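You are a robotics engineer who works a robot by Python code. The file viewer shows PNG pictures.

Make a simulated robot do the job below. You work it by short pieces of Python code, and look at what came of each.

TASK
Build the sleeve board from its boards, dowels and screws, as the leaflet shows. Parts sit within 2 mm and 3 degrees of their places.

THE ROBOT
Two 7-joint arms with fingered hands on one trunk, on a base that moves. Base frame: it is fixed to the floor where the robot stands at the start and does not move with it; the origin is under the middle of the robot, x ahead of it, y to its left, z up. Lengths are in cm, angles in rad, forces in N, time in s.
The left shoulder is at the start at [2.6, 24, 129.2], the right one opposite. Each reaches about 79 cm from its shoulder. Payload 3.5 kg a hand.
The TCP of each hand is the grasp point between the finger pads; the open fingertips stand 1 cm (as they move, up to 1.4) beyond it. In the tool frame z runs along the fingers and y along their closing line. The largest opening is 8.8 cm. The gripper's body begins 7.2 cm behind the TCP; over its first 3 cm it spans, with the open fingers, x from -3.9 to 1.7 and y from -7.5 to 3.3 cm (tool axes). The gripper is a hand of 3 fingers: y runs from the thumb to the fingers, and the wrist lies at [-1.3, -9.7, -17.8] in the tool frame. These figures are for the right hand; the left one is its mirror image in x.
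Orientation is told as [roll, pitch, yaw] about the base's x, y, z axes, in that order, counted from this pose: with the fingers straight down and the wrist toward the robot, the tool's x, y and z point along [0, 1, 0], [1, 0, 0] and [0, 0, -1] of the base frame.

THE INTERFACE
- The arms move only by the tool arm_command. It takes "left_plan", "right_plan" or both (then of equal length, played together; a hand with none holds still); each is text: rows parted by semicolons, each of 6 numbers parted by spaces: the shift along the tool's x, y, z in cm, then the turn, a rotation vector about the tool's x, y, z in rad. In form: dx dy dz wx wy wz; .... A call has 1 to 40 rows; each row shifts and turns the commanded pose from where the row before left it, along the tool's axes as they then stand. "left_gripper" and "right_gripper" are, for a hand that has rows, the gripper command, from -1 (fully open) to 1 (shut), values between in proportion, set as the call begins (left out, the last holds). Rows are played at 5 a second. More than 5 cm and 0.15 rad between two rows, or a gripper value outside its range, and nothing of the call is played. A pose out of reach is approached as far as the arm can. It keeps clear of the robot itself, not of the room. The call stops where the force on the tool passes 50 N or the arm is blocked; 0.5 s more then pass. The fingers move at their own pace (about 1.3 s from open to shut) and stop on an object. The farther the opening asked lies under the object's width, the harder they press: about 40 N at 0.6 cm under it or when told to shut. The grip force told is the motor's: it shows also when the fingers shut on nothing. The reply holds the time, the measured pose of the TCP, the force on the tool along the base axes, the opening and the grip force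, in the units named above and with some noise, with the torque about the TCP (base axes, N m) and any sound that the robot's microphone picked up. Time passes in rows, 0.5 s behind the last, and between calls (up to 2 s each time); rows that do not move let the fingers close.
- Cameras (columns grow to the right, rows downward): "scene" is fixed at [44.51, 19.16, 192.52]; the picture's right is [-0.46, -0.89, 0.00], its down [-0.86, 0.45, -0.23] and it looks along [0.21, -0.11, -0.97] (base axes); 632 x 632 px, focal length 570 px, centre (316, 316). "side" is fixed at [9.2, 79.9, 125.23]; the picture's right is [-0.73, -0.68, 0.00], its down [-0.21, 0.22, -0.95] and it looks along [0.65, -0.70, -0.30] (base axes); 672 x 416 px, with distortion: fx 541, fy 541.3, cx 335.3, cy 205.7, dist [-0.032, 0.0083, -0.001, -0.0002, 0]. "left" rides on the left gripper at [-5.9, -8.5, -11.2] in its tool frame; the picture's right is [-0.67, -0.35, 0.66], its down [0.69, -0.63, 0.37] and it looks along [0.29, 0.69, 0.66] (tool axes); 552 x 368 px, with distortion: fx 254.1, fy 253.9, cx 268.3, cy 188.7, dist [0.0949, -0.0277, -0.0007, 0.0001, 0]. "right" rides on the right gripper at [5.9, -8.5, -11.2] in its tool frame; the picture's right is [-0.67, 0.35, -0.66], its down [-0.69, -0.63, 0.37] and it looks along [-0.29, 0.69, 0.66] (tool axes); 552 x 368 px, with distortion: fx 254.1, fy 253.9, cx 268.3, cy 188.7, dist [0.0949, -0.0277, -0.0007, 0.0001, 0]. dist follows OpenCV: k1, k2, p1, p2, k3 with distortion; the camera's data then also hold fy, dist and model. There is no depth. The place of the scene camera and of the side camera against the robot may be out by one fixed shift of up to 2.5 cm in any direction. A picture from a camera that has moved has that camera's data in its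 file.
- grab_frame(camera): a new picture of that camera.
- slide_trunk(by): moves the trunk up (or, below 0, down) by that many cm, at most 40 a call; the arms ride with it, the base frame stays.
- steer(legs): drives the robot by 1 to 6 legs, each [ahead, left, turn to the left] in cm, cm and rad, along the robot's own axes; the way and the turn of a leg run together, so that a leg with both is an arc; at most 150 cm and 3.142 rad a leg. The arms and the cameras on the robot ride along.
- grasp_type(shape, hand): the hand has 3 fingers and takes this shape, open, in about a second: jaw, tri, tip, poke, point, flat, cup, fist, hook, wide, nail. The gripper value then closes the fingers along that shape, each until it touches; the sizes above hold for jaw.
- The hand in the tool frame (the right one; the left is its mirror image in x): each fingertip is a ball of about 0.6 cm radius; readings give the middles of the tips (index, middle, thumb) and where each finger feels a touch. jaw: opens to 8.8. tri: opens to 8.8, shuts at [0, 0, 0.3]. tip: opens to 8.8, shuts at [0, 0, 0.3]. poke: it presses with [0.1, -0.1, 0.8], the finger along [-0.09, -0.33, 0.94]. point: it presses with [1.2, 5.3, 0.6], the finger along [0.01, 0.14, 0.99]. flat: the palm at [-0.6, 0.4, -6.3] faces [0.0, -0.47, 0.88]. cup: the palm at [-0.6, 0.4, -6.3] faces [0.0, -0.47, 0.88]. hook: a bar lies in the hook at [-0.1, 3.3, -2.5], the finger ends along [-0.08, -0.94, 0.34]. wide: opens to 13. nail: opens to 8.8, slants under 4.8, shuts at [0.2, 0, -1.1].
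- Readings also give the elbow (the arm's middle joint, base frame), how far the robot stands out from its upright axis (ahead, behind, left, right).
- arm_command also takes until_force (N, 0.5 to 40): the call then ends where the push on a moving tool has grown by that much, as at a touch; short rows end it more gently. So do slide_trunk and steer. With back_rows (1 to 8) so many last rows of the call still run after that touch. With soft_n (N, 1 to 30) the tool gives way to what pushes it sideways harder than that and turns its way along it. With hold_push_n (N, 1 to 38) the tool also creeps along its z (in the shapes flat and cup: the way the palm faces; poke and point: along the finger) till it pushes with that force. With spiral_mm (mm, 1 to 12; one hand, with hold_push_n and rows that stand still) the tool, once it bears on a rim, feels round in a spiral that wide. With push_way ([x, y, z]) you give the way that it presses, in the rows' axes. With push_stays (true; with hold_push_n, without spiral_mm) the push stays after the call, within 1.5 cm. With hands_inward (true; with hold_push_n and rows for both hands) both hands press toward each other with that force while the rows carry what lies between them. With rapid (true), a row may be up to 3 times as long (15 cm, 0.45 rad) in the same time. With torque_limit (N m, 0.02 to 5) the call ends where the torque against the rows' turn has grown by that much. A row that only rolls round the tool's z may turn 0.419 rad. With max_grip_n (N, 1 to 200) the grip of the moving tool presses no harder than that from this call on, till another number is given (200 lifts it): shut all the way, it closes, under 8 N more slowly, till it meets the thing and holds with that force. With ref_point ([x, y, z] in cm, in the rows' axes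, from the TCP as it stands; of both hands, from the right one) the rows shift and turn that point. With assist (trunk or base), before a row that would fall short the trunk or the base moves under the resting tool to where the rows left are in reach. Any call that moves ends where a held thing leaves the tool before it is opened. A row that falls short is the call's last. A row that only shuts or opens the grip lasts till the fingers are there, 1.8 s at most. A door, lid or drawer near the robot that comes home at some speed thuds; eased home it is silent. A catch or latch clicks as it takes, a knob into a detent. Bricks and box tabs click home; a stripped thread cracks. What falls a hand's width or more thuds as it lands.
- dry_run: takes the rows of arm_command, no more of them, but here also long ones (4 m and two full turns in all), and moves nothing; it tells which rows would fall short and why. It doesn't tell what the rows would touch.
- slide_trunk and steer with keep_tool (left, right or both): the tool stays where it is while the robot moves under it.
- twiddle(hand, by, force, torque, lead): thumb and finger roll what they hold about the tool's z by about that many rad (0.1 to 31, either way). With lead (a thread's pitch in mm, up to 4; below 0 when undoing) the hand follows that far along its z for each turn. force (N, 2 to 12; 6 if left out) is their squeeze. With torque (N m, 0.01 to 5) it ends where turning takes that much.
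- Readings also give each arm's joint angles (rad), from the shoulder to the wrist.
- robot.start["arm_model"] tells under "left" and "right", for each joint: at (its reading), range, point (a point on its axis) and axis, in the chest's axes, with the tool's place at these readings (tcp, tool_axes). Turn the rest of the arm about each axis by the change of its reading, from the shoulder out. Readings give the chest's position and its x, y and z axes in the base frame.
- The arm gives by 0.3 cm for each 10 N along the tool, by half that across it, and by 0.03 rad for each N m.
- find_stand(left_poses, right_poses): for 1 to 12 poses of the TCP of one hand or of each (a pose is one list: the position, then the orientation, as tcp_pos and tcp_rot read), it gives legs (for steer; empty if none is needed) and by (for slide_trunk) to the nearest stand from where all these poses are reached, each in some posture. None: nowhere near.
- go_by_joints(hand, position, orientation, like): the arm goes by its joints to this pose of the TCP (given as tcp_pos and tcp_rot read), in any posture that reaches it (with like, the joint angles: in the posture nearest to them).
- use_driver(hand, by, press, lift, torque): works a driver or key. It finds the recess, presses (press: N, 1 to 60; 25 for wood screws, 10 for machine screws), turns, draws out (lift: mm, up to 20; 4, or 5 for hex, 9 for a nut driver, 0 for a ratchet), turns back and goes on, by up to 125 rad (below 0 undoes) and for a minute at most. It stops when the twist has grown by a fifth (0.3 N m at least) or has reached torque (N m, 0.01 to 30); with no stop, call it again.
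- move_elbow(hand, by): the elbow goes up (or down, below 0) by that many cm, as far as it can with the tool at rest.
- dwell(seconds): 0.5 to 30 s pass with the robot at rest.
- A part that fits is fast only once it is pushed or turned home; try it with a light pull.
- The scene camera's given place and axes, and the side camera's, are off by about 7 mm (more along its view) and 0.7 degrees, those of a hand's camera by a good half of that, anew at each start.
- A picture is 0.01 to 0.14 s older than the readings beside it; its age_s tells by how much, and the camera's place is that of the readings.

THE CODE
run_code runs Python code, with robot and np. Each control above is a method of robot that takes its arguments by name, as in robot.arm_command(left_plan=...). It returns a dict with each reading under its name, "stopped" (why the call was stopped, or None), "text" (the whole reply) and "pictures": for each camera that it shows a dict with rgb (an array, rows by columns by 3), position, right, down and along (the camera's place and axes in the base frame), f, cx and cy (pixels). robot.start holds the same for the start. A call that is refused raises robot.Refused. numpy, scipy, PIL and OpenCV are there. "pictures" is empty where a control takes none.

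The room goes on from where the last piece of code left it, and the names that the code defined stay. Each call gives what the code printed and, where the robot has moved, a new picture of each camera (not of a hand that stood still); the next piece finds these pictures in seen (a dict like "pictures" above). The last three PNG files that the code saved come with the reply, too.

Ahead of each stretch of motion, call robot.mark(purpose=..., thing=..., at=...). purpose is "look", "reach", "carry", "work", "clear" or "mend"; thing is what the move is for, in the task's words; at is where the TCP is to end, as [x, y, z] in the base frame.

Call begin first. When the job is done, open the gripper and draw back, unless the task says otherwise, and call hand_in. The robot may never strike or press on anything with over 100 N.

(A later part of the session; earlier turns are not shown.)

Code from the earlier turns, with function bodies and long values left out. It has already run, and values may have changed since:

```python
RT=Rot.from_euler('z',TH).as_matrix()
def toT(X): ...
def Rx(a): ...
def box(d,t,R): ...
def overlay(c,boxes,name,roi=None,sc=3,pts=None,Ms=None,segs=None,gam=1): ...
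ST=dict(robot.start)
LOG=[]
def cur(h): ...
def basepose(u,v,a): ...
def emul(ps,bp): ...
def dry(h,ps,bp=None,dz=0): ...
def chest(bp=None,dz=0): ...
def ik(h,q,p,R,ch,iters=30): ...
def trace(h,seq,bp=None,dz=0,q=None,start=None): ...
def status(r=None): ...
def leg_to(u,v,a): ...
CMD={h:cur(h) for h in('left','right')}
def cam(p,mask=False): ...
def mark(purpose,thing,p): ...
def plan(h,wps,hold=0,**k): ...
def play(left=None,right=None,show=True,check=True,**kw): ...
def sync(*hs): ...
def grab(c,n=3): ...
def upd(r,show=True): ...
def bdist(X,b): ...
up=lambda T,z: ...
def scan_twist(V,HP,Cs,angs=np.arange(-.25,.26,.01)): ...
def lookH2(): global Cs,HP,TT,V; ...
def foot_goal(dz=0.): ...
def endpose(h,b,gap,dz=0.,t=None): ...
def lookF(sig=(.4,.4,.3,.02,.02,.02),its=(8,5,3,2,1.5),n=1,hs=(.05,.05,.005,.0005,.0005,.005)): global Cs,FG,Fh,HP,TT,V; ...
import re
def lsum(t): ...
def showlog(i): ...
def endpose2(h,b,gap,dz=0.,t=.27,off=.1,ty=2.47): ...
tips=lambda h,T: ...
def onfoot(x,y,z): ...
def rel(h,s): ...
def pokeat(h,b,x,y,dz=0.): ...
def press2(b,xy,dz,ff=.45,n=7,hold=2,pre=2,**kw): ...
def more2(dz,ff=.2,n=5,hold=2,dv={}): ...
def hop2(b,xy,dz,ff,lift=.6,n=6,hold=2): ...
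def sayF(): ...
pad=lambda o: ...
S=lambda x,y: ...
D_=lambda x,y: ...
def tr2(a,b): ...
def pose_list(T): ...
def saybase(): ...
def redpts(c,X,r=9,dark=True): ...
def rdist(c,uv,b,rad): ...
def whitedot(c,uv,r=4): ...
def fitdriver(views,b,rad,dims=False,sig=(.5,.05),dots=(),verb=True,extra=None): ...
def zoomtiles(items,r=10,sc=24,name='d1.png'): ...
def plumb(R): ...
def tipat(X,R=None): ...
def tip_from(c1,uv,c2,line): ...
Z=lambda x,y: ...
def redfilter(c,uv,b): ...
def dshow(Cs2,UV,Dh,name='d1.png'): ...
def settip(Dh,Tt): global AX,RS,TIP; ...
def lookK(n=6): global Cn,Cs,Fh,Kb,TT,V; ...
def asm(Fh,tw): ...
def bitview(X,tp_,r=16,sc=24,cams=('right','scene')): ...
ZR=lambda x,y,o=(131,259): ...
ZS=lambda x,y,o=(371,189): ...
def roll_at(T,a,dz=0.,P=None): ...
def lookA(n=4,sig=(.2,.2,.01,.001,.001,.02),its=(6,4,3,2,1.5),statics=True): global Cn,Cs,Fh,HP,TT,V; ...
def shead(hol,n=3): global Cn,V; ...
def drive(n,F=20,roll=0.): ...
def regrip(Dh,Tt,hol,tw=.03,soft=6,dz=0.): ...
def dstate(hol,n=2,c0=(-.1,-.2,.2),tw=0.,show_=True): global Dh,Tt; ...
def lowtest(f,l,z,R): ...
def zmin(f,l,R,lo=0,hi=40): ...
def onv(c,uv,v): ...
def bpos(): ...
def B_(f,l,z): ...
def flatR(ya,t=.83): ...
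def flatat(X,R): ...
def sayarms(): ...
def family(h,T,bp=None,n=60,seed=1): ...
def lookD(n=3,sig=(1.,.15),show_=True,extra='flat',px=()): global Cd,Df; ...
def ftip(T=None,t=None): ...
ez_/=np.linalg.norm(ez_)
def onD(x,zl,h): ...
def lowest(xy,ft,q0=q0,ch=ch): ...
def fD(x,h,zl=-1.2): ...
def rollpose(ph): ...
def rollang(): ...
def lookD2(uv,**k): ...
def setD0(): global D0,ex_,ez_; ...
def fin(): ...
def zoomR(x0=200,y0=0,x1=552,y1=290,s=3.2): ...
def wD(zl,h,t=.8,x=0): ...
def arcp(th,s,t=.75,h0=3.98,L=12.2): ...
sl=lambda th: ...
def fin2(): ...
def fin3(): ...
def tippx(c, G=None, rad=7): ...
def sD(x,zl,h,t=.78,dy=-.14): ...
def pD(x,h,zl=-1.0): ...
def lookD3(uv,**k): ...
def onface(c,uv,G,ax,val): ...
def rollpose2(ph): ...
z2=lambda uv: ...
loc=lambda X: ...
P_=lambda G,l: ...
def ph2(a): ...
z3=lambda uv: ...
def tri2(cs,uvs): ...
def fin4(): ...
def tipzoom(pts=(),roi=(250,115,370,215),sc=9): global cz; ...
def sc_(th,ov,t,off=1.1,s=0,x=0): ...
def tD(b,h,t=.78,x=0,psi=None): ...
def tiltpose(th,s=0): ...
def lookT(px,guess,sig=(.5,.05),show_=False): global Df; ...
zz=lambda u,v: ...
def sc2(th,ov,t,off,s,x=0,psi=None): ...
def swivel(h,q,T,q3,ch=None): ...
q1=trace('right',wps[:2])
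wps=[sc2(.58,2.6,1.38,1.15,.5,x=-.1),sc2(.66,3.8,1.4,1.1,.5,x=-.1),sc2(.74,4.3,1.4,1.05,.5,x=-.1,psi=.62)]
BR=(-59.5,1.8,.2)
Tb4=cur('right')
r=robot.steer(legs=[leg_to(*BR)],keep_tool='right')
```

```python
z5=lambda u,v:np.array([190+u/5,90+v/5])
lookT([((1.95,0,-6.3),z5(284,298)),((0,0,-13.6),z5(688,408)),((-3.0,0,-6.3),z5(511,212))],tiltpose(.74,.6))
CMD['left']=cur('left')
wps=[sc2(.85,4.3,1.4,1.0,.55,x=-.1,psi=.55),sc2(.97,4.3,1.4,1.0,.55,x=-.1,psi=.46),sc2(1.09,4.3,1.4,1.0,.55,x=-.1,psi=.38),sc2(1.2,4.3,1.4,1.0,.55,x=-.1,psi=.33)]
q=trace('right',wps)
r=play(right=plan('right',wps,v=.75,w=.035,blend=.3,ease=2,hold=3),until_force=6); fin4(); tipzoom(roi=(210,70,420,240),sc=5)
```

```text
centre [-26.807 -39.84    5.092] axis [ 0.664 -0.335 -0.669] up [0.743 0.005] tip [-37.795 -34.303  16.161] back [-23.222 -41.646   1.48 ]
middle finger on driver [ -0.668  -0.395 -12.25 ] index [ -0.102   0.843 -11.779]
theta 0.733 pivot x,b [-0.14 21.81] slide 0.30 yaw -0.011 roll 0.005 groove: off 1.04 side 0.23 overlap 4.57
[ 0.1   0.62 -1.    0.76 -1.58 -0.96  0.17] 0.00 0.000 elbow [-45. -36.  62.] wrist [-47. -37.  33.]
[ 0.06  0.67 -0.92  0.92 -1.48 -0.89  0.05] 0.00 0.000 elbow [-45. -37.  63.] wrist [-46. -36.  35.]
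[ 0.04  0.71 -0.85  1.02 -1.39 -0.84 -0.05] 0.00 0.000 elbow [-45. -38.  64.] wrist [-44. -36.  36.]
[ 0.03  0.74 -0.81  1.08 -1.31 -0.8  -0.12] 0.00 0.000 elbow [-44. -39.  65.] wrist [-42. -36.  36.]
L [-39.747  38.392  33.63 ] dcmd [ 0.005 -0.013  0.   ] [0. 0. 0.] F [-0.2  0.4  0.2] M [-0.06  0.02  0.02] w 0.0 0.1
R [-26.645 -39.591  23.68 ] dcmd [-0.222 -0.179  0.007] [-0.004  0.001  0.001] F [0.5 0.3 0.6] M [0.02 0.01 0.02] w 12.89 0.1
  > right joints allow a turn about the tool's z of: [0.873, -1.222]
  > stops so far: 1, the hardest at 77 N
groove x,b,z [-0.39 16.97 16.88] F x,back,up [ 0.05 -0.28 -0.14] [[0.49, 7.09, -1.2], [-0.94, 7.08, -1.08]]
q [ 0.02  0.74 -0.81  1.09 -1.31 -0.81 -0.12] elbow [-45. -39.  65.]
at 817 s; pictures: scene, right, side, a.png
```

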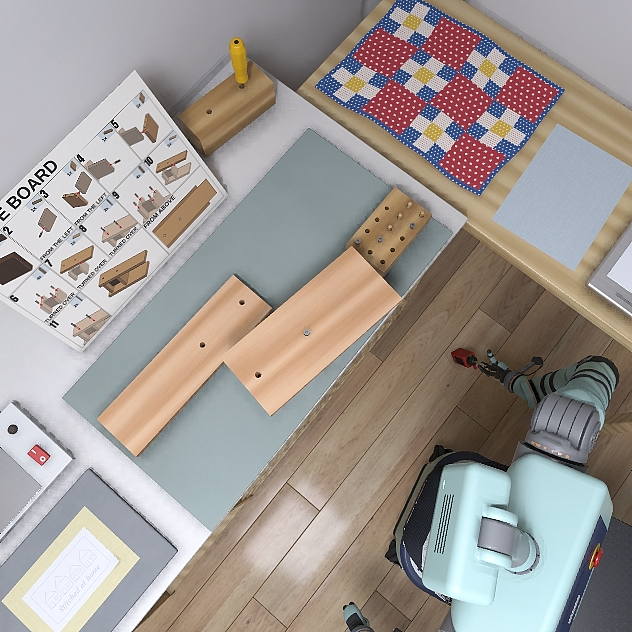

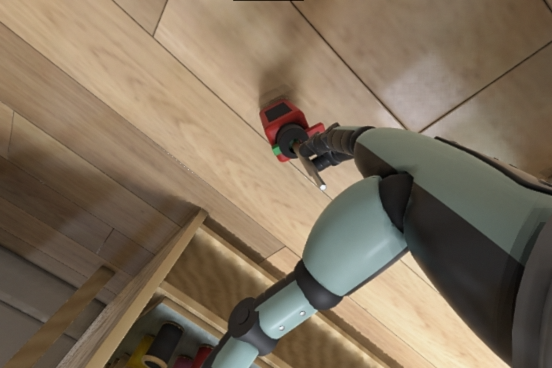

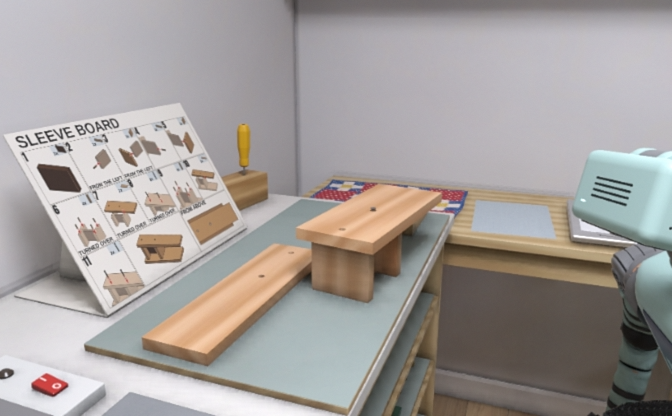

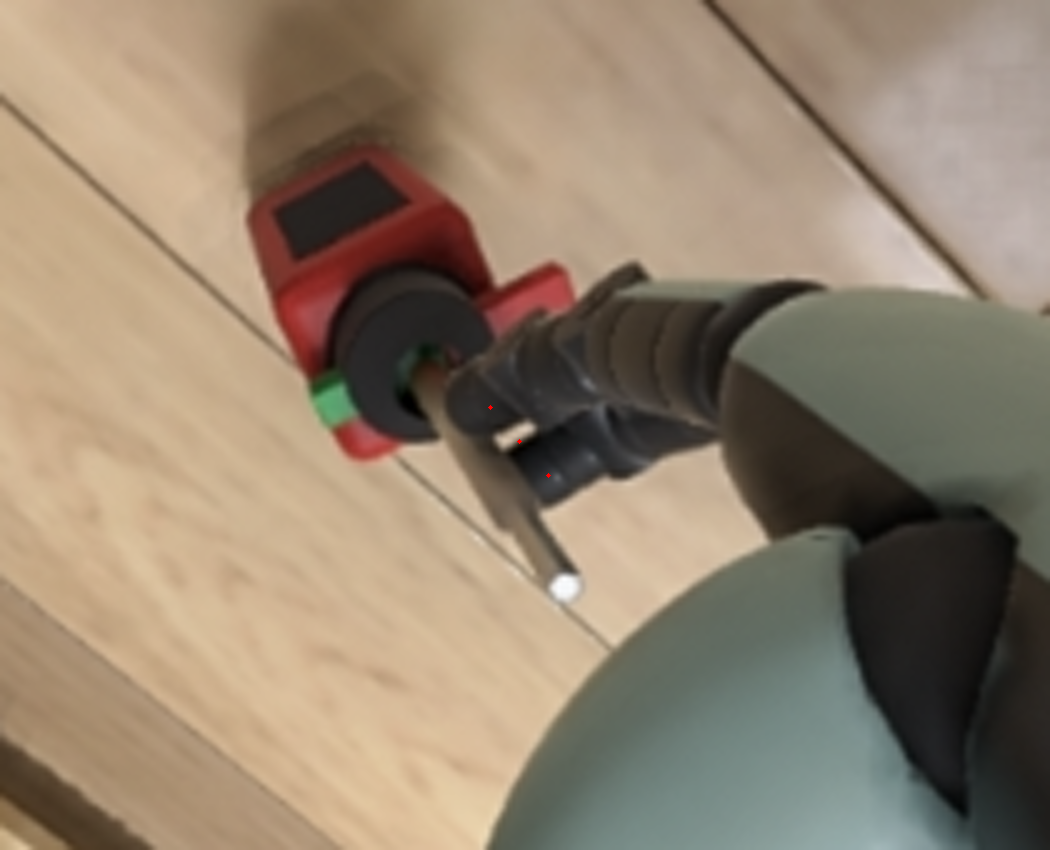

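```python
ps=plan('right',[sc2(1.28,4.3,1.4,1.0,.55,x=-.05,psi=.33),sc2(1.35,4.3,1.4,1.0,.55,x=-.05,psi=.33)],v=.25,blend=.3,ease=1.5,hold=6)
r=play(right=ps,until_force=6); fin4(); tipzoom(roi=(190,70,400,260),sc=5)
```

```text
L [-39.747  38.392  33.63 ] dcmd [ 0.005 -0.013  0.   ] [ 0.002 -0.    -0.001] F [ 0.1  0.1 -1.2] M [-0.   -0.01 -0.01] w 0.0 0.1
R [-24.265 -40.766  24.24 ] dcmd [-0.178 -0.263 -0.036] [-0.004  0.002  0.001] F [ 0.3 -0.2 -0.9] M [-0.03 -0.01 -0.01] w 12.89 0.1
  > right joints allow a turn about the tool's z of: [0.873, -1.222]
  > stops so far: 1, the hardest at 77 N
groove x,b,z [-0.4  19.62 17.44] F x,back,up [0.05 0.18 0.01] [[0.49, 7.09, -1.2], [-0.94, 7.08, -1.08]]
q [ 0.04  0.79 -0.79  1.12 -1.28 -0.76 -0.15] elbow [-44. -40.  65.]
at 821 s; pictures: scene, right, side, a.png
```

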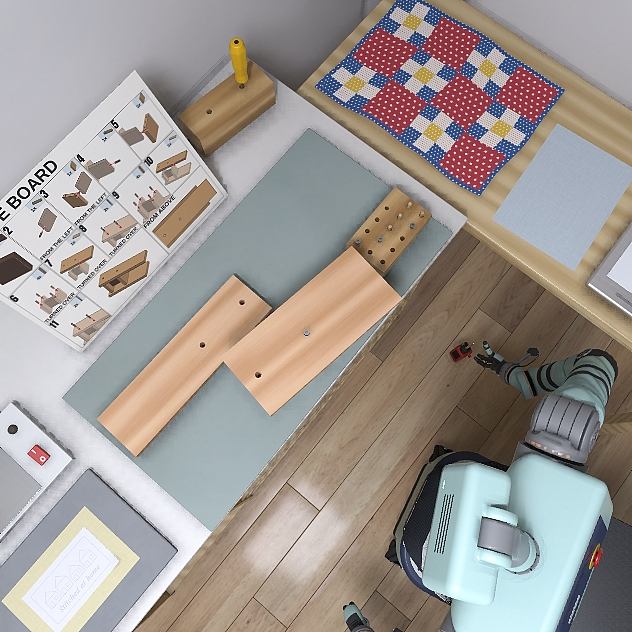

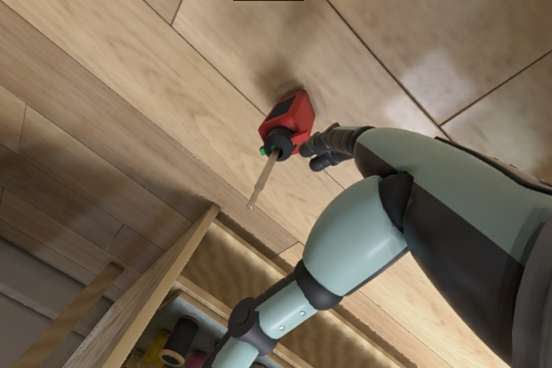

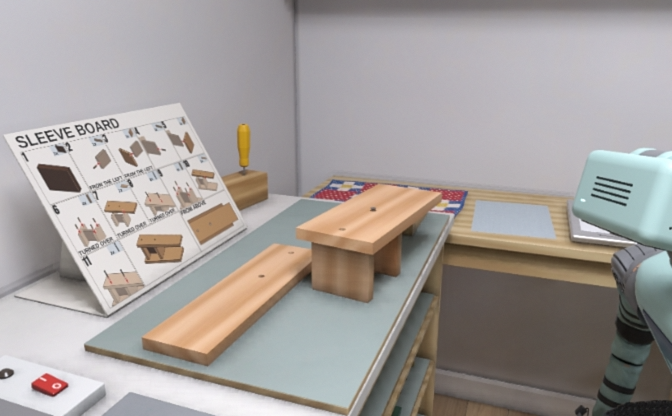

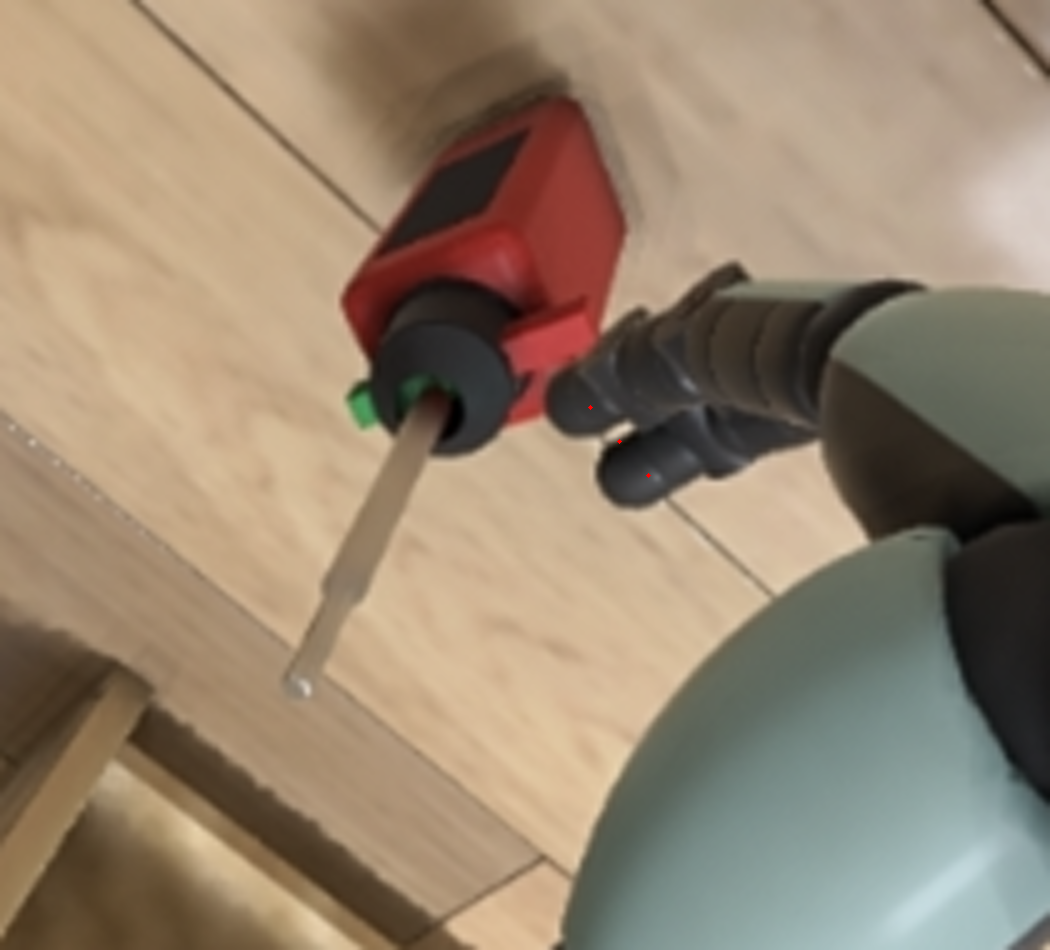

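```python
for l in LOG:
    t=l['text'] if isinstance(l,dict) else l
    ck=float(re.search(r'clock: (.*)',t).group(1))
    if 555<ck<690:
        g=lambda k:(re.search('right_'+k+r': (.*)',t) or [None,'-'])[1]
        print(ck,g('shape'),'w',g('grip_width'),g('gripper_force'),'z',g('tcp_pos')[-7:],'rot',g('tcp_rot'),'F',g('contact_force'),'M',g('ft_torque'),g('fingertips'),g('touch'))
```

```text
555.6 jaw w 6.55 0.0 z 104.01] rot [0.009, 0.008, 0.247] F [0.2, 0.3, -0.2] M [-0.02, 0.01, -0.03] [[0.47, 3.79, 0.31], [-0.9, 3.93, 0.28], [-0.04, -3.92, 0.25]] -
557.7 jaw w 2.55 40.1 z 104.03] rot [0.009, 0.008, 0.249] F [-1.1, -0.3, -0.2] M [0.06, 0.0, 0.01] [[0.46, 2.25, 0.28], [-0.91, 2.16, 0.29], [0.14, -2.6, 0.28]] [[0.43, 1.9, 0.31], [-0.91, 1.82, 0.29], [-0.01, -2.33, 0.39]]
561.0 jaw w 2.53 40.0 z 116.19] rot [0.001, 0.0, 0.301] F [0.4, 0.0, -3.2] M [0.01, 0.04, 0.02] [[0.42, 2.11, 0.27], [-0.94, 2.23, 0.39], [-0.2, -2.59, 0.34]] [[0.4, 1.92, 0.23], [-1.06, 1.89, 0.34], [-0.2, -2.31, 0.2]]
566.3 jaw w 2.47 40.7 z 116.15] rot [0.003, -0.006, 0.292] F [0.2, 0.0, -3.8] M [0.0, -0.04, -0.03] [[0.55, 2.02, 0.3], [-0.98, 2.06, 0.43], [-0.12, -2.53, 0.38]] [[0.57, 1.82, 0.39], [-0.92, 1.95, 0.39], [-0.02, -2.3, 0.32]]
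569.3 jaw w 2.47 40.1 z 111.09] rot [-0.002, -0.006, 0.846] F [-0.2, -1.0, -2.5] M [-0.01, 0.0, 0.01] [[0.55, 2.02, 0.3], [-0.98, 2.06, 0.43], [-0.12, -2.53, 0.38]] [[0.56, 1.94, 0.33], [-0.98, 1.88, 0.44], [-0.03, -2.25, 0.31]]
570.8 jaw w 2.47 40.3 z 111.17] rot [-0.054, -0.02, 0.854] F [0.7, 0.4, -3.6] M [0.02, 0.01, -0.02] [[0.55, 2.02, 0.3], [-0.98, 2.06, 0.43], [-0.12, -2.53, 0.38]] [[0.62, 1.97, 0.39], [-0.99, 1.87, 0.42], [0.03, -2.25, 0.33]]
627.8 jaw w 2.42 40.2 z 113.11] rot [-0.111, -0.033, 0.855] F [0.6, -0.4, -3.7] M [-0.01, -0.02, 0.0] [[0.25, 2.0, 0.25], [-1.08, 1.91, 0.33], [0.58, -2.61, 0.27]] [[0.29, 1.89, 0.28], [-1.01, 1.66, 0.27], [0.5, -2.37, 0.29]]
629.5 jaw w 2.42 40.0 z 110.51] rot [-0.038, -0.003, 0.856] F [0.3, 0.2, -2.5] M [0.01, 0.01, -0.01] [[0.25, 2.0, 0.25], [-1.08, 1.91, 0.33], [0.58, -2.61, 0.27]] [[0.31, 1.92, 0.31], [-1.01, 1.67, 0.3], [0.58, -2.35, 0.34]]
631.8 jaw w 2.42 39.8 z 110.11] rot [-0.038, -0.003, 0.856] F [0.7, 0.5, -0.3] M [0.01, -0.01, 0.01] [[0.25, 2.0, 0.25], [-1.08, 1.91, 0.33], [0.58, -2.61, 0.27]] [[0.37, 1.87, 0.37], [-0.95, 1.66, 0.28], [0.52, -2.39, 0.26]]
634.9 jaw w 2.43 40.5 z  109.7] rot [-0.041, -0.006, 0.849] F [-0.1, -0.7, 0.6] M [0.02, 0.0, 0.03] [[0.25, 2.0, 0.25], [-0.99, 1.92, 0.31], [0.66, -2.74, 0.25]] [[0.24, 1.86, 0.32], [-1.07, 1.56, 0.3], [0.47, -2.34, 0.32]]
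636.6 jaw w 2.43 39.7 z 112.38] rot [-0.041, -0.006, 0.849] F [-0.1, -0.5, -3.5] M [0.01, -0.03, 0.0] [[0.25, 2.0, 0.25], [-0.99, 1.92, 0.31], [0.66, -2.74, 0.25]] [[0.3, 1.9, 0.24], [-0.96, 1.54, 0.31], [0.56, -2.41, 0.36]]
641.1 jaw w 2.43 40.4 z  121.5] rot [-0.035, -0.004, 0.854] F [0.5, 0.8, -3.8] M [0.01, 0.0, 0.02] [[0.25, 2.0, 0.25], [-0.99, 1.92, 0.31], [0.66, -2.67, 0.33]] [[0.28, 1.9, 0.31], [-0.99, 1.58, 0.35], [0.48, -2.39, 0.26]]
644.3 jaw w 2.43 39.9 z 118.04] rot [-0.035, -0.002, 0.854] F [-1.0, 0.3, -2.1] M [-0.01, -0.02, 0.0] [[0.25, 2.0, 0.25], [-0.99, 1.92, 0.31], [0.66, -2.67, 0.33]] [[0.32, 1.85, 0.32], [-0.99, 1.66, 0.29], [0.62, -2.4, 0.26]]
645.8 jaw w 2.43 40.5 z 118.05] rot [-0.035, -0.005, 0.853] F [0.2, 0.5, -3.3] M [0.02, 0.02, 0.0] [[0.25, 2.0, 0.25], [-0.99, 1.92, 0.31], [0.66, -2.67, 0.33]] [[0.28, 1.93, 0.26], [-1.02, 1.58, 0.27], [0.52, -2.44, 0.31]]
647.8 jaw w 2.54 40.4 z 117.19] rot [-0.036, -0.009, 0.866] F [0.4, 0.6, 5.6] M [0.0, 0.06, 0.47] [[0.57, 1.96, 0.32], [-0.99, 2.27, 0.31], [-0.09, -2.69, 0.2]] [[0.48, 1.81, 0.24], [-0.84, 1.96, 0.3], [-0.13, -2.35, 0.19]]
651.3 jaw w 2.58 39.7 z 116.49] rot [-0.034, -0.009, 0.874] F [-0.2, 0.1, 8.6] M [-0.02, 0.09, 0.65] [[0.53, 1.98, 0.26], [-1.03, 2.19, 0.32], [0.16, -2.71, 0.21]] [[0.4, 1.85, 0.3], [-0.98, 2.08, 0.34], [0.08, -2.37, 0.17]]
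655.5 jaw w 2.54 40.1 z 115.34] rot [-0.031, -0.014, 0.879] F [0.4, 1.3, 11.8] M [0.07, 0.01, 1.01] [[0.53, 1.98, 0.26], [-0.87, 2.33, 0.37], [0.78, -2.8, 0.21]] [[0.37, 1.83, 0.31], [-0.87, 2.02, 0.37], [0.75, -2.62, 0.35]]
658.0 jaw w 2.44 40.1 z  114.9] rot [-0.037, -0.008, 1.076] F [-0.5, 0.7, 2.4] M [0.1, -0.1, 0.13] [[0.06, 1.96, 0.25], [-0.85, 1.66, 0.21], [2.18, -2.36, 0.12]] [[0.24, 1.67, 0.12], [-0.89, 1.39, 0.18], [2.08, -2.21, 0.08]]
660.1 jaw w 1.4 0.0 z 114.79] rot [-0.001, -0.018, 0.859] F [0.3, -0.5, 0.3] M [0.02, 0.0, -0.01] [[0.48, 1.24, 0.31], [-0.84, 1.21, 0.42], [0.12, -1.5, 0.3]] -
660.8 jaw w 0.0 5.0 z 114.84] rot [-0.001, -0.018, 0.859] F [0.3, 0.1, -0.1] M [0.01, 0.0, 0.03] [[0.48, 0.41, 0.4], [-0.95, 0.26, 0.42], [-0.01, -0.68, 0.34]] -
662.0 jaw w 0.0 40.0 z 114.87] rot [0.0, -0.021, 0.858] F [0.0, 0.0, 0.2] M [0.04, -0.01, -0.01] [[0.53, -0.25, 0.07], [-0.92, -0.12, 0.19], [-0.13, 0.31, -0.14]] -
663.6 jaw w 0.0 40.3 z 114.78] rot [0.0, -0.018, 0.859] F [0.0, -0.7, -0.3] M [-0.01, -0.01, 0.0] [[0.53, -0.25, 0.07], [-0.92, -0.12, 0.19], [-0.13, 0.31, -0.14]] -
665.9 jaw w 0.0 40.2 z 114.83] rot [-0.003, -0.02, 0.797] F [-0.4, -0.3, 0.5] M [0.02, -0.01, -0.04] [[0.53, -0.25, 0.07], [-0.92, -0.12, 0.19], [-0.13, 0.31, -0.14]] -
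666.8 flat w 8.04 0.1 z 114.62] rot [0.001, -0.018, 0.797] F [-0.8, 0.6, -0.4] M [-0.01, -0.02, -0.01] [[1.19, 7.66, -1.6], [-1.04, 8.51, -1.2], [3.65, 4.38, -3.7]] -
672.3 flat w 0.02 0.1 z , 54.9] rot [0.001, 0.828, 2.963] F [0.8, 0.0, -0.1] M [0.01, 0.01, 0.01] [[1.01, 8.01, -2.02], [-0.93, 8.94, -1.68], [3.41, 4.79, -3.96]] -
at 821 s; pictures: none, as the robot has not moved
```

```python
z5=lambda u,v:np.array([190+u/5,70+v/5])
Df=tiltpose(np.pi/2,.4)
def lookS(px,sig=(.5,.05),show_=True): lookD(px=px,extra=lambda g:np.r_[g['R'][2,0]/.003,g['R'][2,1]/.003,(g['t'][2]-5.44)/.12],sig=sig,show_=show_)
lookS([((0,0,-16.55),z5(298,686))])
DS=dict(Df); eb=DS['R'][:,0].copy(); eb[2]=0; eb/=np.linalg.norm(eb); print('green toward',eb@RT)
SG=.46
zt=np.array([0,0,-1.])*np.cos(SG)+eb*np.sin(SG); xt=eb*np.cos(SG)+np.array([0,0,1.])*np.sin(SG); RC=np.c_[xt,np.cross(zt,xt),zt]; print(RT.T@RC)
COL=DS['t']*[1,1,0]+[0,0,11.78]; TC=(COL-RC@[0,0,.3],RC); Tpre=(TC[0]-RC[:,2]*5,RC)
BR=(-46.6,-6.2,.2); bp=basepose(*BR); Te=emul([Tpre],bp)[0]
p,R=CMD['right']; w1=(p-ez_*5+[0,0,-1],R)
print(toT(TC[0]),toT(Te[0]))
q=trace('right',[w1,Te]); print('then'); q=trace('right',[Tpre,TC,up(TC,3)],bp,q=q)
ps=plan('right',[w1,Te],v=2.5,w=.13,blend=2); print(dry('right',ps+emul([TC],bp))[:200])
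```

```text
centre [-22.791 -42.002   5.427] axis [ 0.001 -0.002 -1.   ] up [0.002 0.001] tip [-22.808 -41.974  21.977] back [-22.786 -42.012   0.028]
middle finger on driver [ -4.272  -0.711 -12.025] index [ -3.967   0.691 -12.04 ]
green toward [ 0.912 -0.41   0.   ]
[[ 0.817 -0.41   0.405]
 [-0.367 -0.912 -0.182]
 [ 0.444  0.    -0.896]]
[-22.913 -41.948  12.049] [-37.527 -32.849  16.529]
[ 0.01  0.7  -0.82  1.07 -1.33 -0.84 -0.1 ] 0.00 0.000 elbow [-46. -38.  64.] wrist [-44. -35.  36.]
[ 0.22  0.44 -0.97  0.98  0.09 -1.44 -2.17] 0.00 0.000 elbow [-43. -30.  59.] wrist [-42. -20.  32.]
then
[ 0.22  0.44 -0.98  0.98  0.09 -1.44 -2.16] 0.00 0.000 elbow [-30. -38.  59.] wrist [-29. -29.  32.]
[ 0.44  0.21 -1.1   0.3   0.02 -1.03 -2.18] 0.00 0.000 elbow [-26. -30.  56.] wrist [-27. -29.  27.]
[ 0.3   0.42 -1.01  0.84  0.11 -1.35 -2.19] 0.00 0.000 elbow [-28. -37.  58.] wrist [-27. -29.  30.]
every row is in reach
right fingertips at the last pose, as now bent (base frame): [[36.5, -43.2, 13.4], [35.2, -43.1, 12.7], [36.3, -28.9, 13.3]]
at 821 s; pictures: scene, side, d1.png
```

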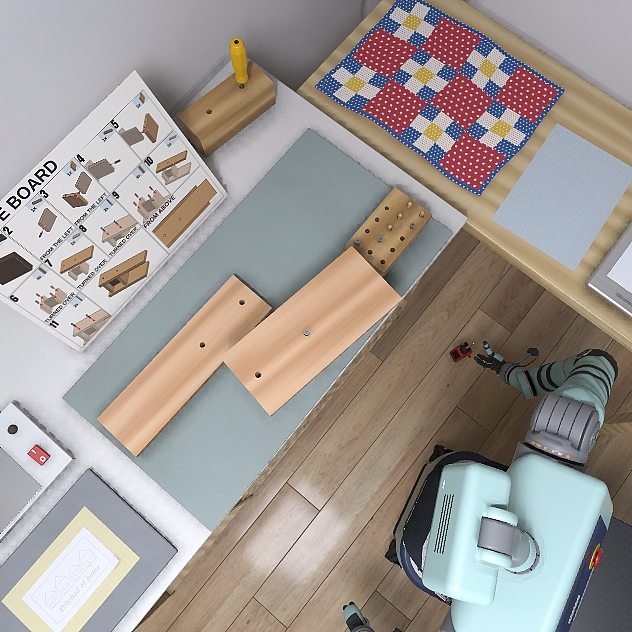

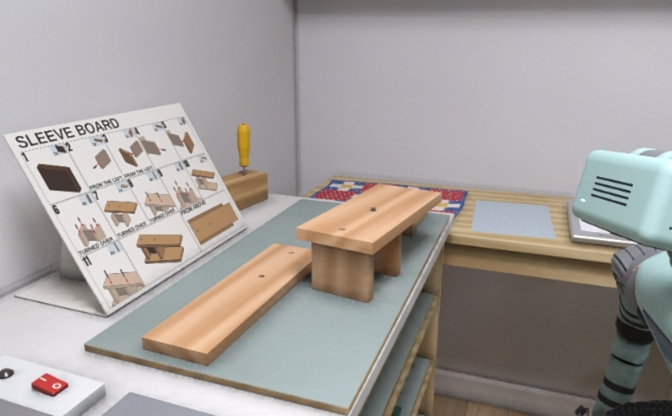

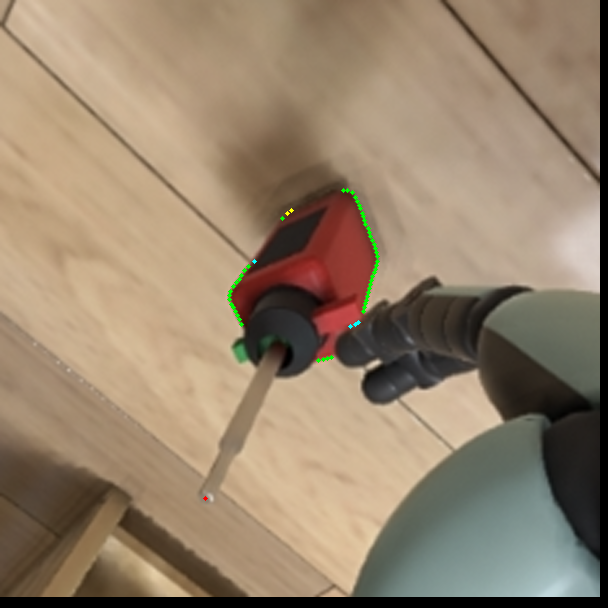

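```python
an=np.linspace(0,2*np.pi,40)
rings=np.concatenate([np.array([P_(Df,(rr*np.cos(a),rr*np.sin(a),zl)) for a in an]) for rr,zl in((1.35,-5.4),(1.35,-7.15),(.62,-8.0))])
overlay(Cd[0],[],'b.png',roi=(245,110,325,180),sc=12,pts=rings)
RC=RC@Rx(.04); TC=(COL-RC@[0,0,.3],RC); Tpre=(TC[0]-RC[:,2]*5,RC); Te=emul([Tpre],bp)[0]
ps=plan('right',[w1,Te],v=2.5,w=.13,blend=2)
shaft=box(np.array([4.2,4.2,22.]),DS['t']*[1,1,0]+[0,0,11],DS['R'])
pts=[np.array(t) for t in ST['right_fingertips']]+[np.array([5.9,-8.5,-11.2])]
print(np.round([min(bdist(np.array([T[0]+T[1]@t for t in pts]),shaft)) for T in ps],1))
mark('mend','pick up the electric driver by its collar',TC[0])
r=play(right=ps,show=False); print(r['stopped'])
r=robot.grasp_type(shape='tri',hand='right'); upd(r,False)
r=robot.steer(legs=[leg_to(*BR)]); upd(r,False); sync(); status(r); saybase(); sayarms(); print(ST['right_fingertips'])
c=cam(grab('right',4)); print(tippx(c))
overlay(c,[Df],'a.png',roi=(0,0,552,368),sc=2,pts=np.r_[tips('right',cur('right')),[P_(Df,(0,0,-16.55))]]);
```

```text
[ 2.3  3.7  6.   7.7  8.6  9.4  9.5  9.8 10.3 11.1 12.  13.  14.1 14.7 15.  15.2 15.3]
None
L [-26.752  30.314  33.7  ] dcmd [0. 0. 0.] [0. 0. 0.] F [-0.3 -0.1  0.4] M [-0.02 -0.05 -0.01] w 0.0 0.1
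R [-25.448 -41.404  16.52 ] dcmd [0. 0. 0.] [0. 0. 0.] F [ 0.3 -0.1  0.2] M [0.   0.01 0.01] w 8.51 0.0
  > stops so far: 1, the hardest at 77 N
base [-46.463  -5.749] 0.193 [0.0, 45.5]
left [-0.2   0.86 -0.3   2.05  0.56 -0.81  0.44] elbow [-53.  40.  70.]
right [ 0.2   0.48 -0.99  1.01  0.06 -1.41 -2.16] elbow [-31. -39.  59.]
chest [-33.943  -3.672  88.24 ] pitch 0.542 [0.0, 45.5] [36.9, 25.8, 54.1, 44.0]
[[0.65, 4.93, 0.16], [-0.71, 4.93, 0.35], [-0.02, -5.05, 0.07]]
[243.777 145.765]
at 827 s; pictures: scene, right, left, side, b.png, a.png
```

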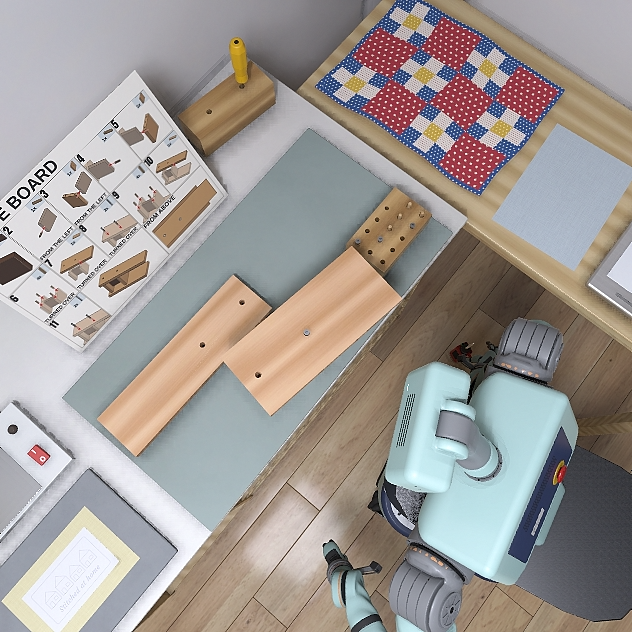

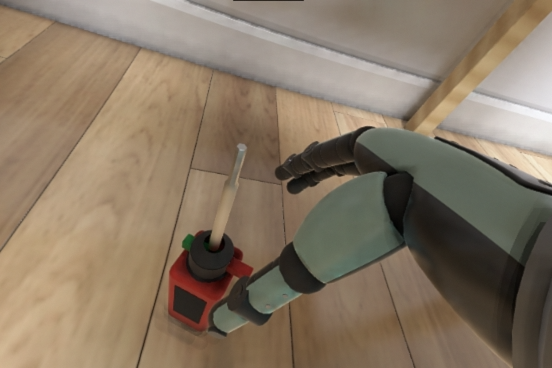

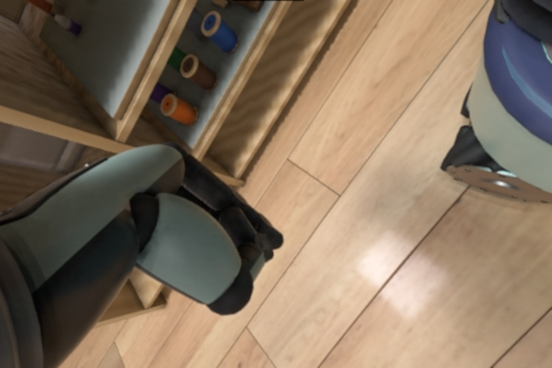

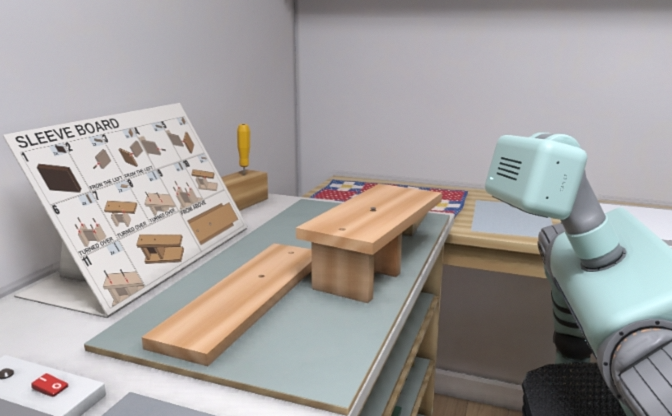

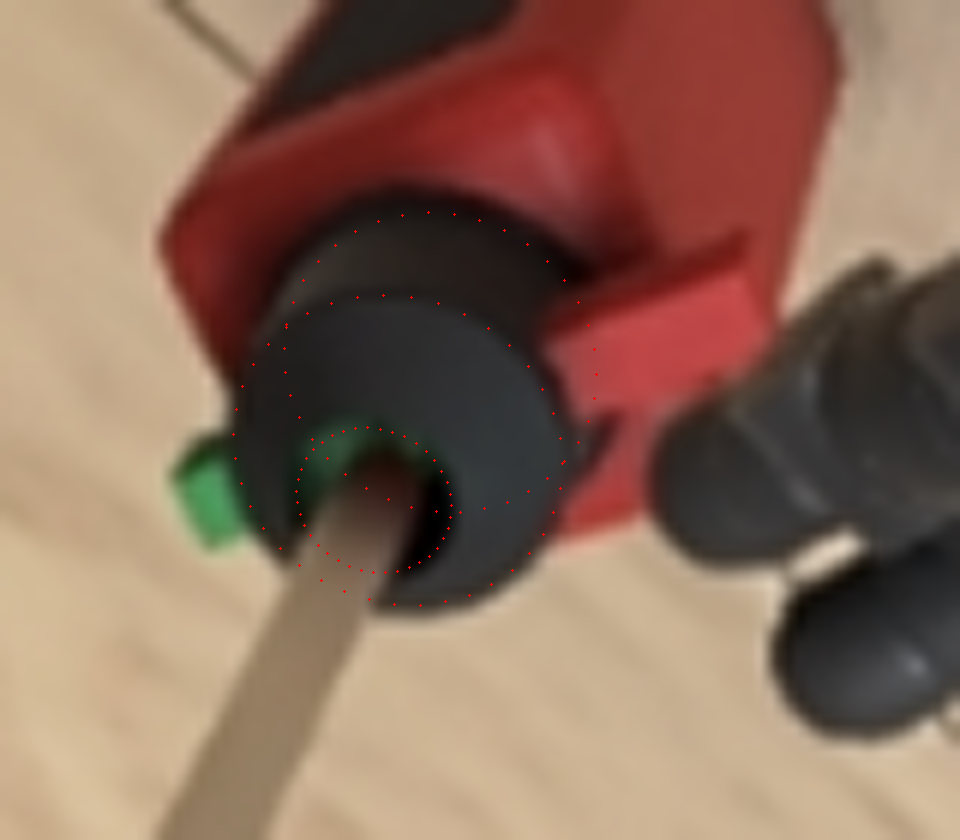

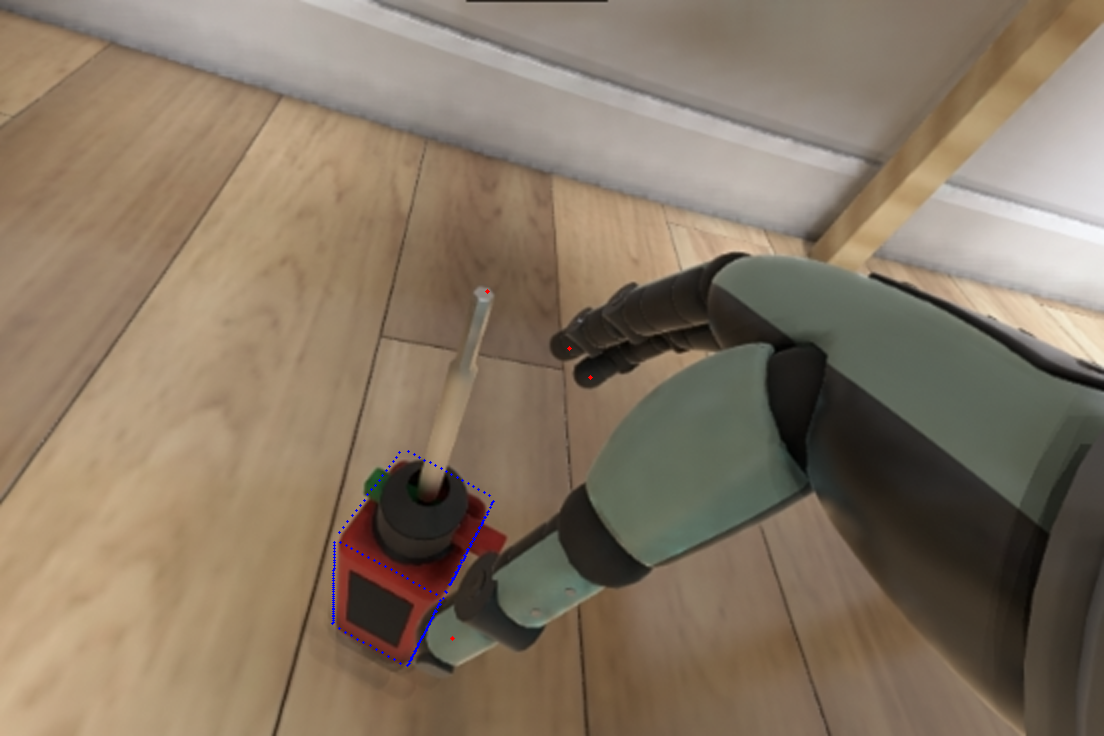

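```python
lookS([((0,0,-16.55),(241.8,147))],sig=(.3,.03),show_=False); DS=dict(Df)
COL=DS['t']*[1,1,0]+[0,0,11.78]; TC=(COL-RC@[0,0,.3],RC)
r=play(right=plan('right',[(TC[0]-RC[:,2]*2.5,RC),TC],v=.8,w=.03,blend=1,ease=2,hold=3),right_gripper=-.2,until_force=5)
lookS([],sig=(.1,.01),show_=False); T=cur('right'); print('collar in tool',T[1].T@(Df['t']*[1,1,0]+[0,0,11.78]-T[0]),ST['right_fingertips'])
c=cam(grab('right',4)); rings=np.concatenate([np.array([P_(Df,(rr*np.cos(a),rr*np.sin(a),zl)) for a in an]) for rr,zl in((1.4,-5.4),(1.4,-7.15))])
overlay(c,[],'a.png',roi=(140,140,340,340),sc=5,pts=np.r_[rings,tips('right',T)]);
```

```text
centre [-22.717 -41.877   5.413] axis [ 0.001  0.    -1.   ] up [ 0.001 -0.001] tip [-22.736 -41.883  21.963] back [-22.711 -41.875   0.013]
middle finger on driver [ -3.197   5.539 -10.348] index [ -2.059   5.566 -11.118]
L [-26.79   30.352  33.7  ] dcmd [-0.038  0.038  0.   ] [0. 0. 0.] F [ 0.2  0.5 -0.2] M [-0.01  0.01  0.02] w 0.0 0.0
R [-22.691 -41.794  12.11 ] dcmd [0.152 0.039 0.061] [-0.002 -0.001 -0.   ] F [ 1.1  0.6 -0.4] M [-0.01  0.01  0.02] w 5.22 0.1
  > right joints allow a turn about the tool's z of: [1.745, 0.0]
  > stops so far: 1, the hardest at 77 N
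centre [-22.646 -41.84    5.412] axis [ 0.     0.001 -1.   ] up [-0.    -0.001] tip [-22.652 -41.854  21.962] back [-22.644 -41.835   0.012]
middle finger on driver [-0.534  3.258 -5.982] index [ 0.688  3.157 -6.628]
collar in tool [-0.093  0.036  0.321] [[0.68, 3.19, 0.3], [-0.7, 3.31, 0.33], [0.05, -3.28, 0.31]]
at 830 s; pictures: scene, right, side, a.png
```

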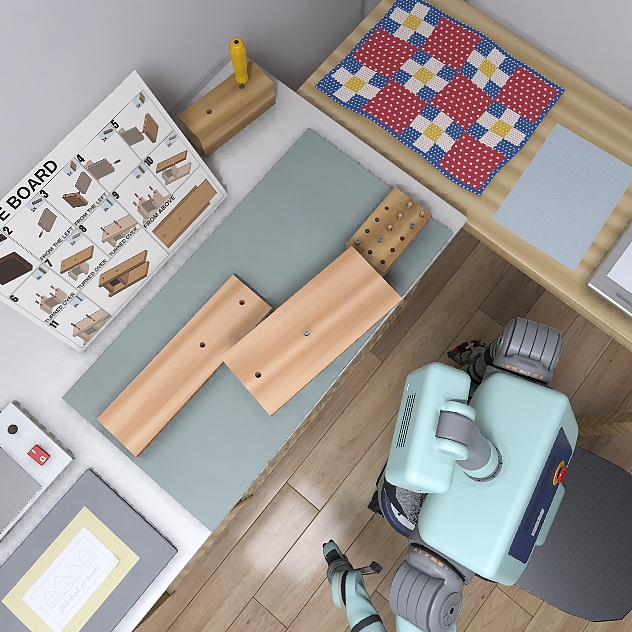

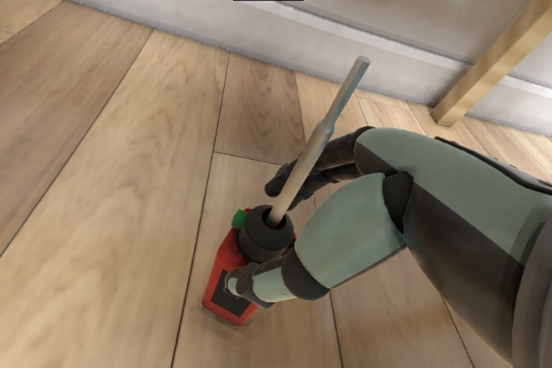

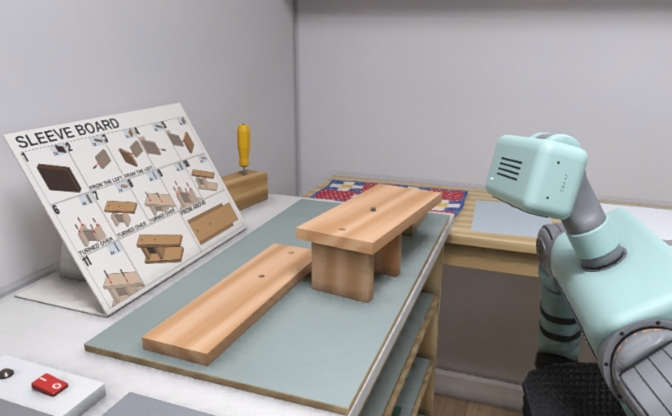

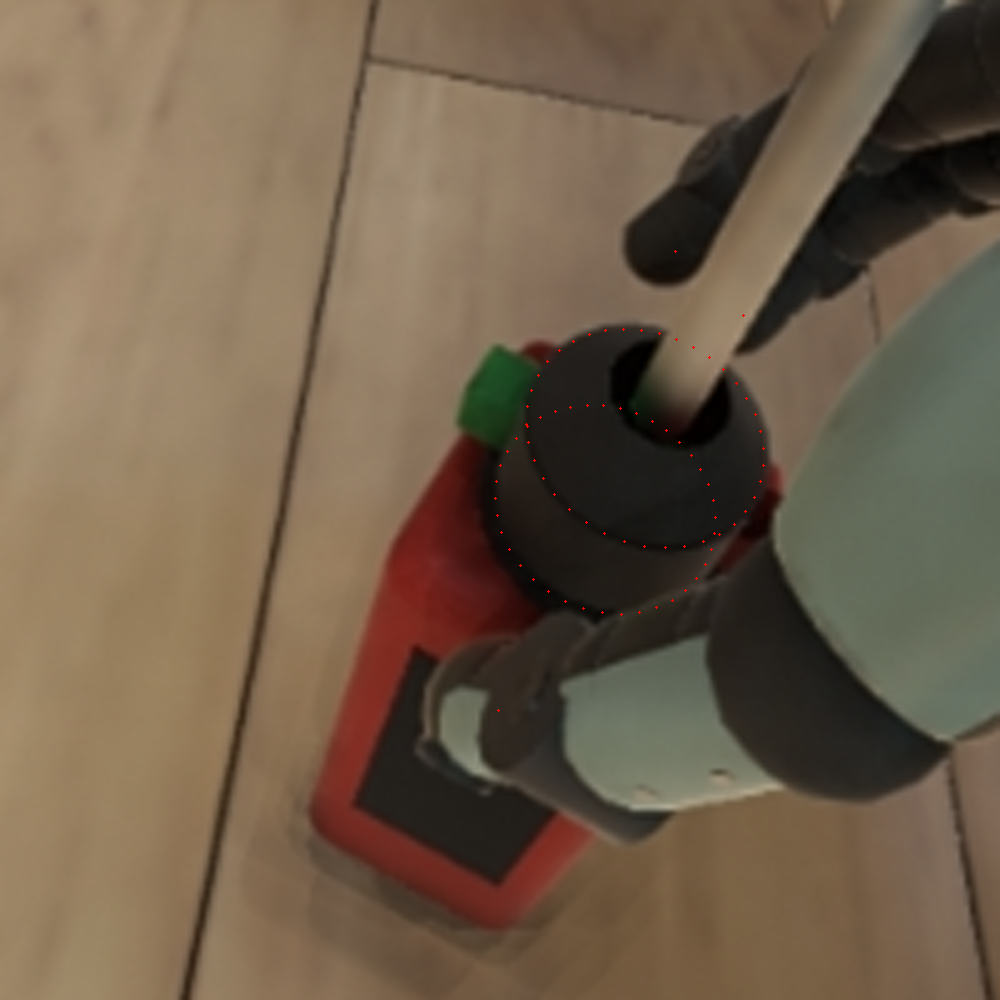

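```python
P=(CMD['right'][0]+[0,0,.06]-RC[:,0]*.05,RC)
r=play(right=[P]*6,right_gripper=1,max_grip_n=14,check=False); print(ST['right_fingertips'])
mark('mend','lift the electric driver',up(P,3)[0])
r=play(right=plan('right',[up(P,3)],v=.7,ease=2,hold=4)); print(ST['right_fingertips'],ST.get('right_mean force'))
Df=box(Df['d'],Df['t']+[0,0,3.0],Df['R'])
c=cam(grab('right',4)); rings=np.concatenate([np.array([P_(Df,(rr*np.cos(a),rr*np.sin(a),zl)) for a in an]) for rr,zl in((1.4,-5.4),(1.4,-7.15))])
overlay(c,[],'a.png',roi=(140,40,400,340),sc=3.5,pts=np.r_[rings,tips('right',cur('right')),[P_(Df,(0,0,-16.55))]]);
```

```text
L [-26.851  30.312  33.64 ] dcmd [-0.098 -0.002 -0.06 ] [0. 0. 0.] F [ 0.1 -0.  -0.7] M [ 0.01 -0.    0.  ] w 0.0 0.1
R [-22.816 -41.73   12.19 ] dcmd [0.068 0.085 0.104] [-0.006 -0.    -0.   ] F [ 1.1 -0.2  4.6] M [-0.16  0.08  0.02] w 2.36 14.5
  > right_touch: [[0.55, 1.2, 0.42], [-0.96, 1.72, 0.98], [-0.17, -1.63, 0.19]]
  > right joints allow a turn about the tool's z of: [1.745, 0.0]
  > stops so far: 1, the hardest at 77 N
[[0.76, 1.45, 0.32], [-0.71, 2.07, 0.31], [0.02, -1.95, 0.19]]
L [-26.827  30.291  33.67 ] dcmd [-0.075 -0.023 -0.03 ] [ 0.001 -0.001  0.001] F [ 0.3 -0.6  0.3] M [ 0.01 -0.01  0.  ] w 0.0 0.1
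R [-22.865 -41.665  15.13 ] dcmd [0.02  0.149 0.044] [-0.002  0.     0.001] F [ 0.4 -0.8 -2.9] M [-0.02  0.02  0.  ] w 2.25 14.2
  > right_touch: [[0.54, 1.2, 0.29], [-0.67, 1.45, 0.52], [-0.06, -1.65, 0.32]]
  > right joints allow a turn about the tool's z of: [2.618, -0.698]
  > stops so far: 1, the hardest at 77 N
[[0.76, 1.53, 0.26], [-0.85, 1.81, 0.46], [0.02, -1.95, 0.19]] [-0.01, 0.08, -3.41]
at 835 s; pictures: scene, right, side, a.png
```

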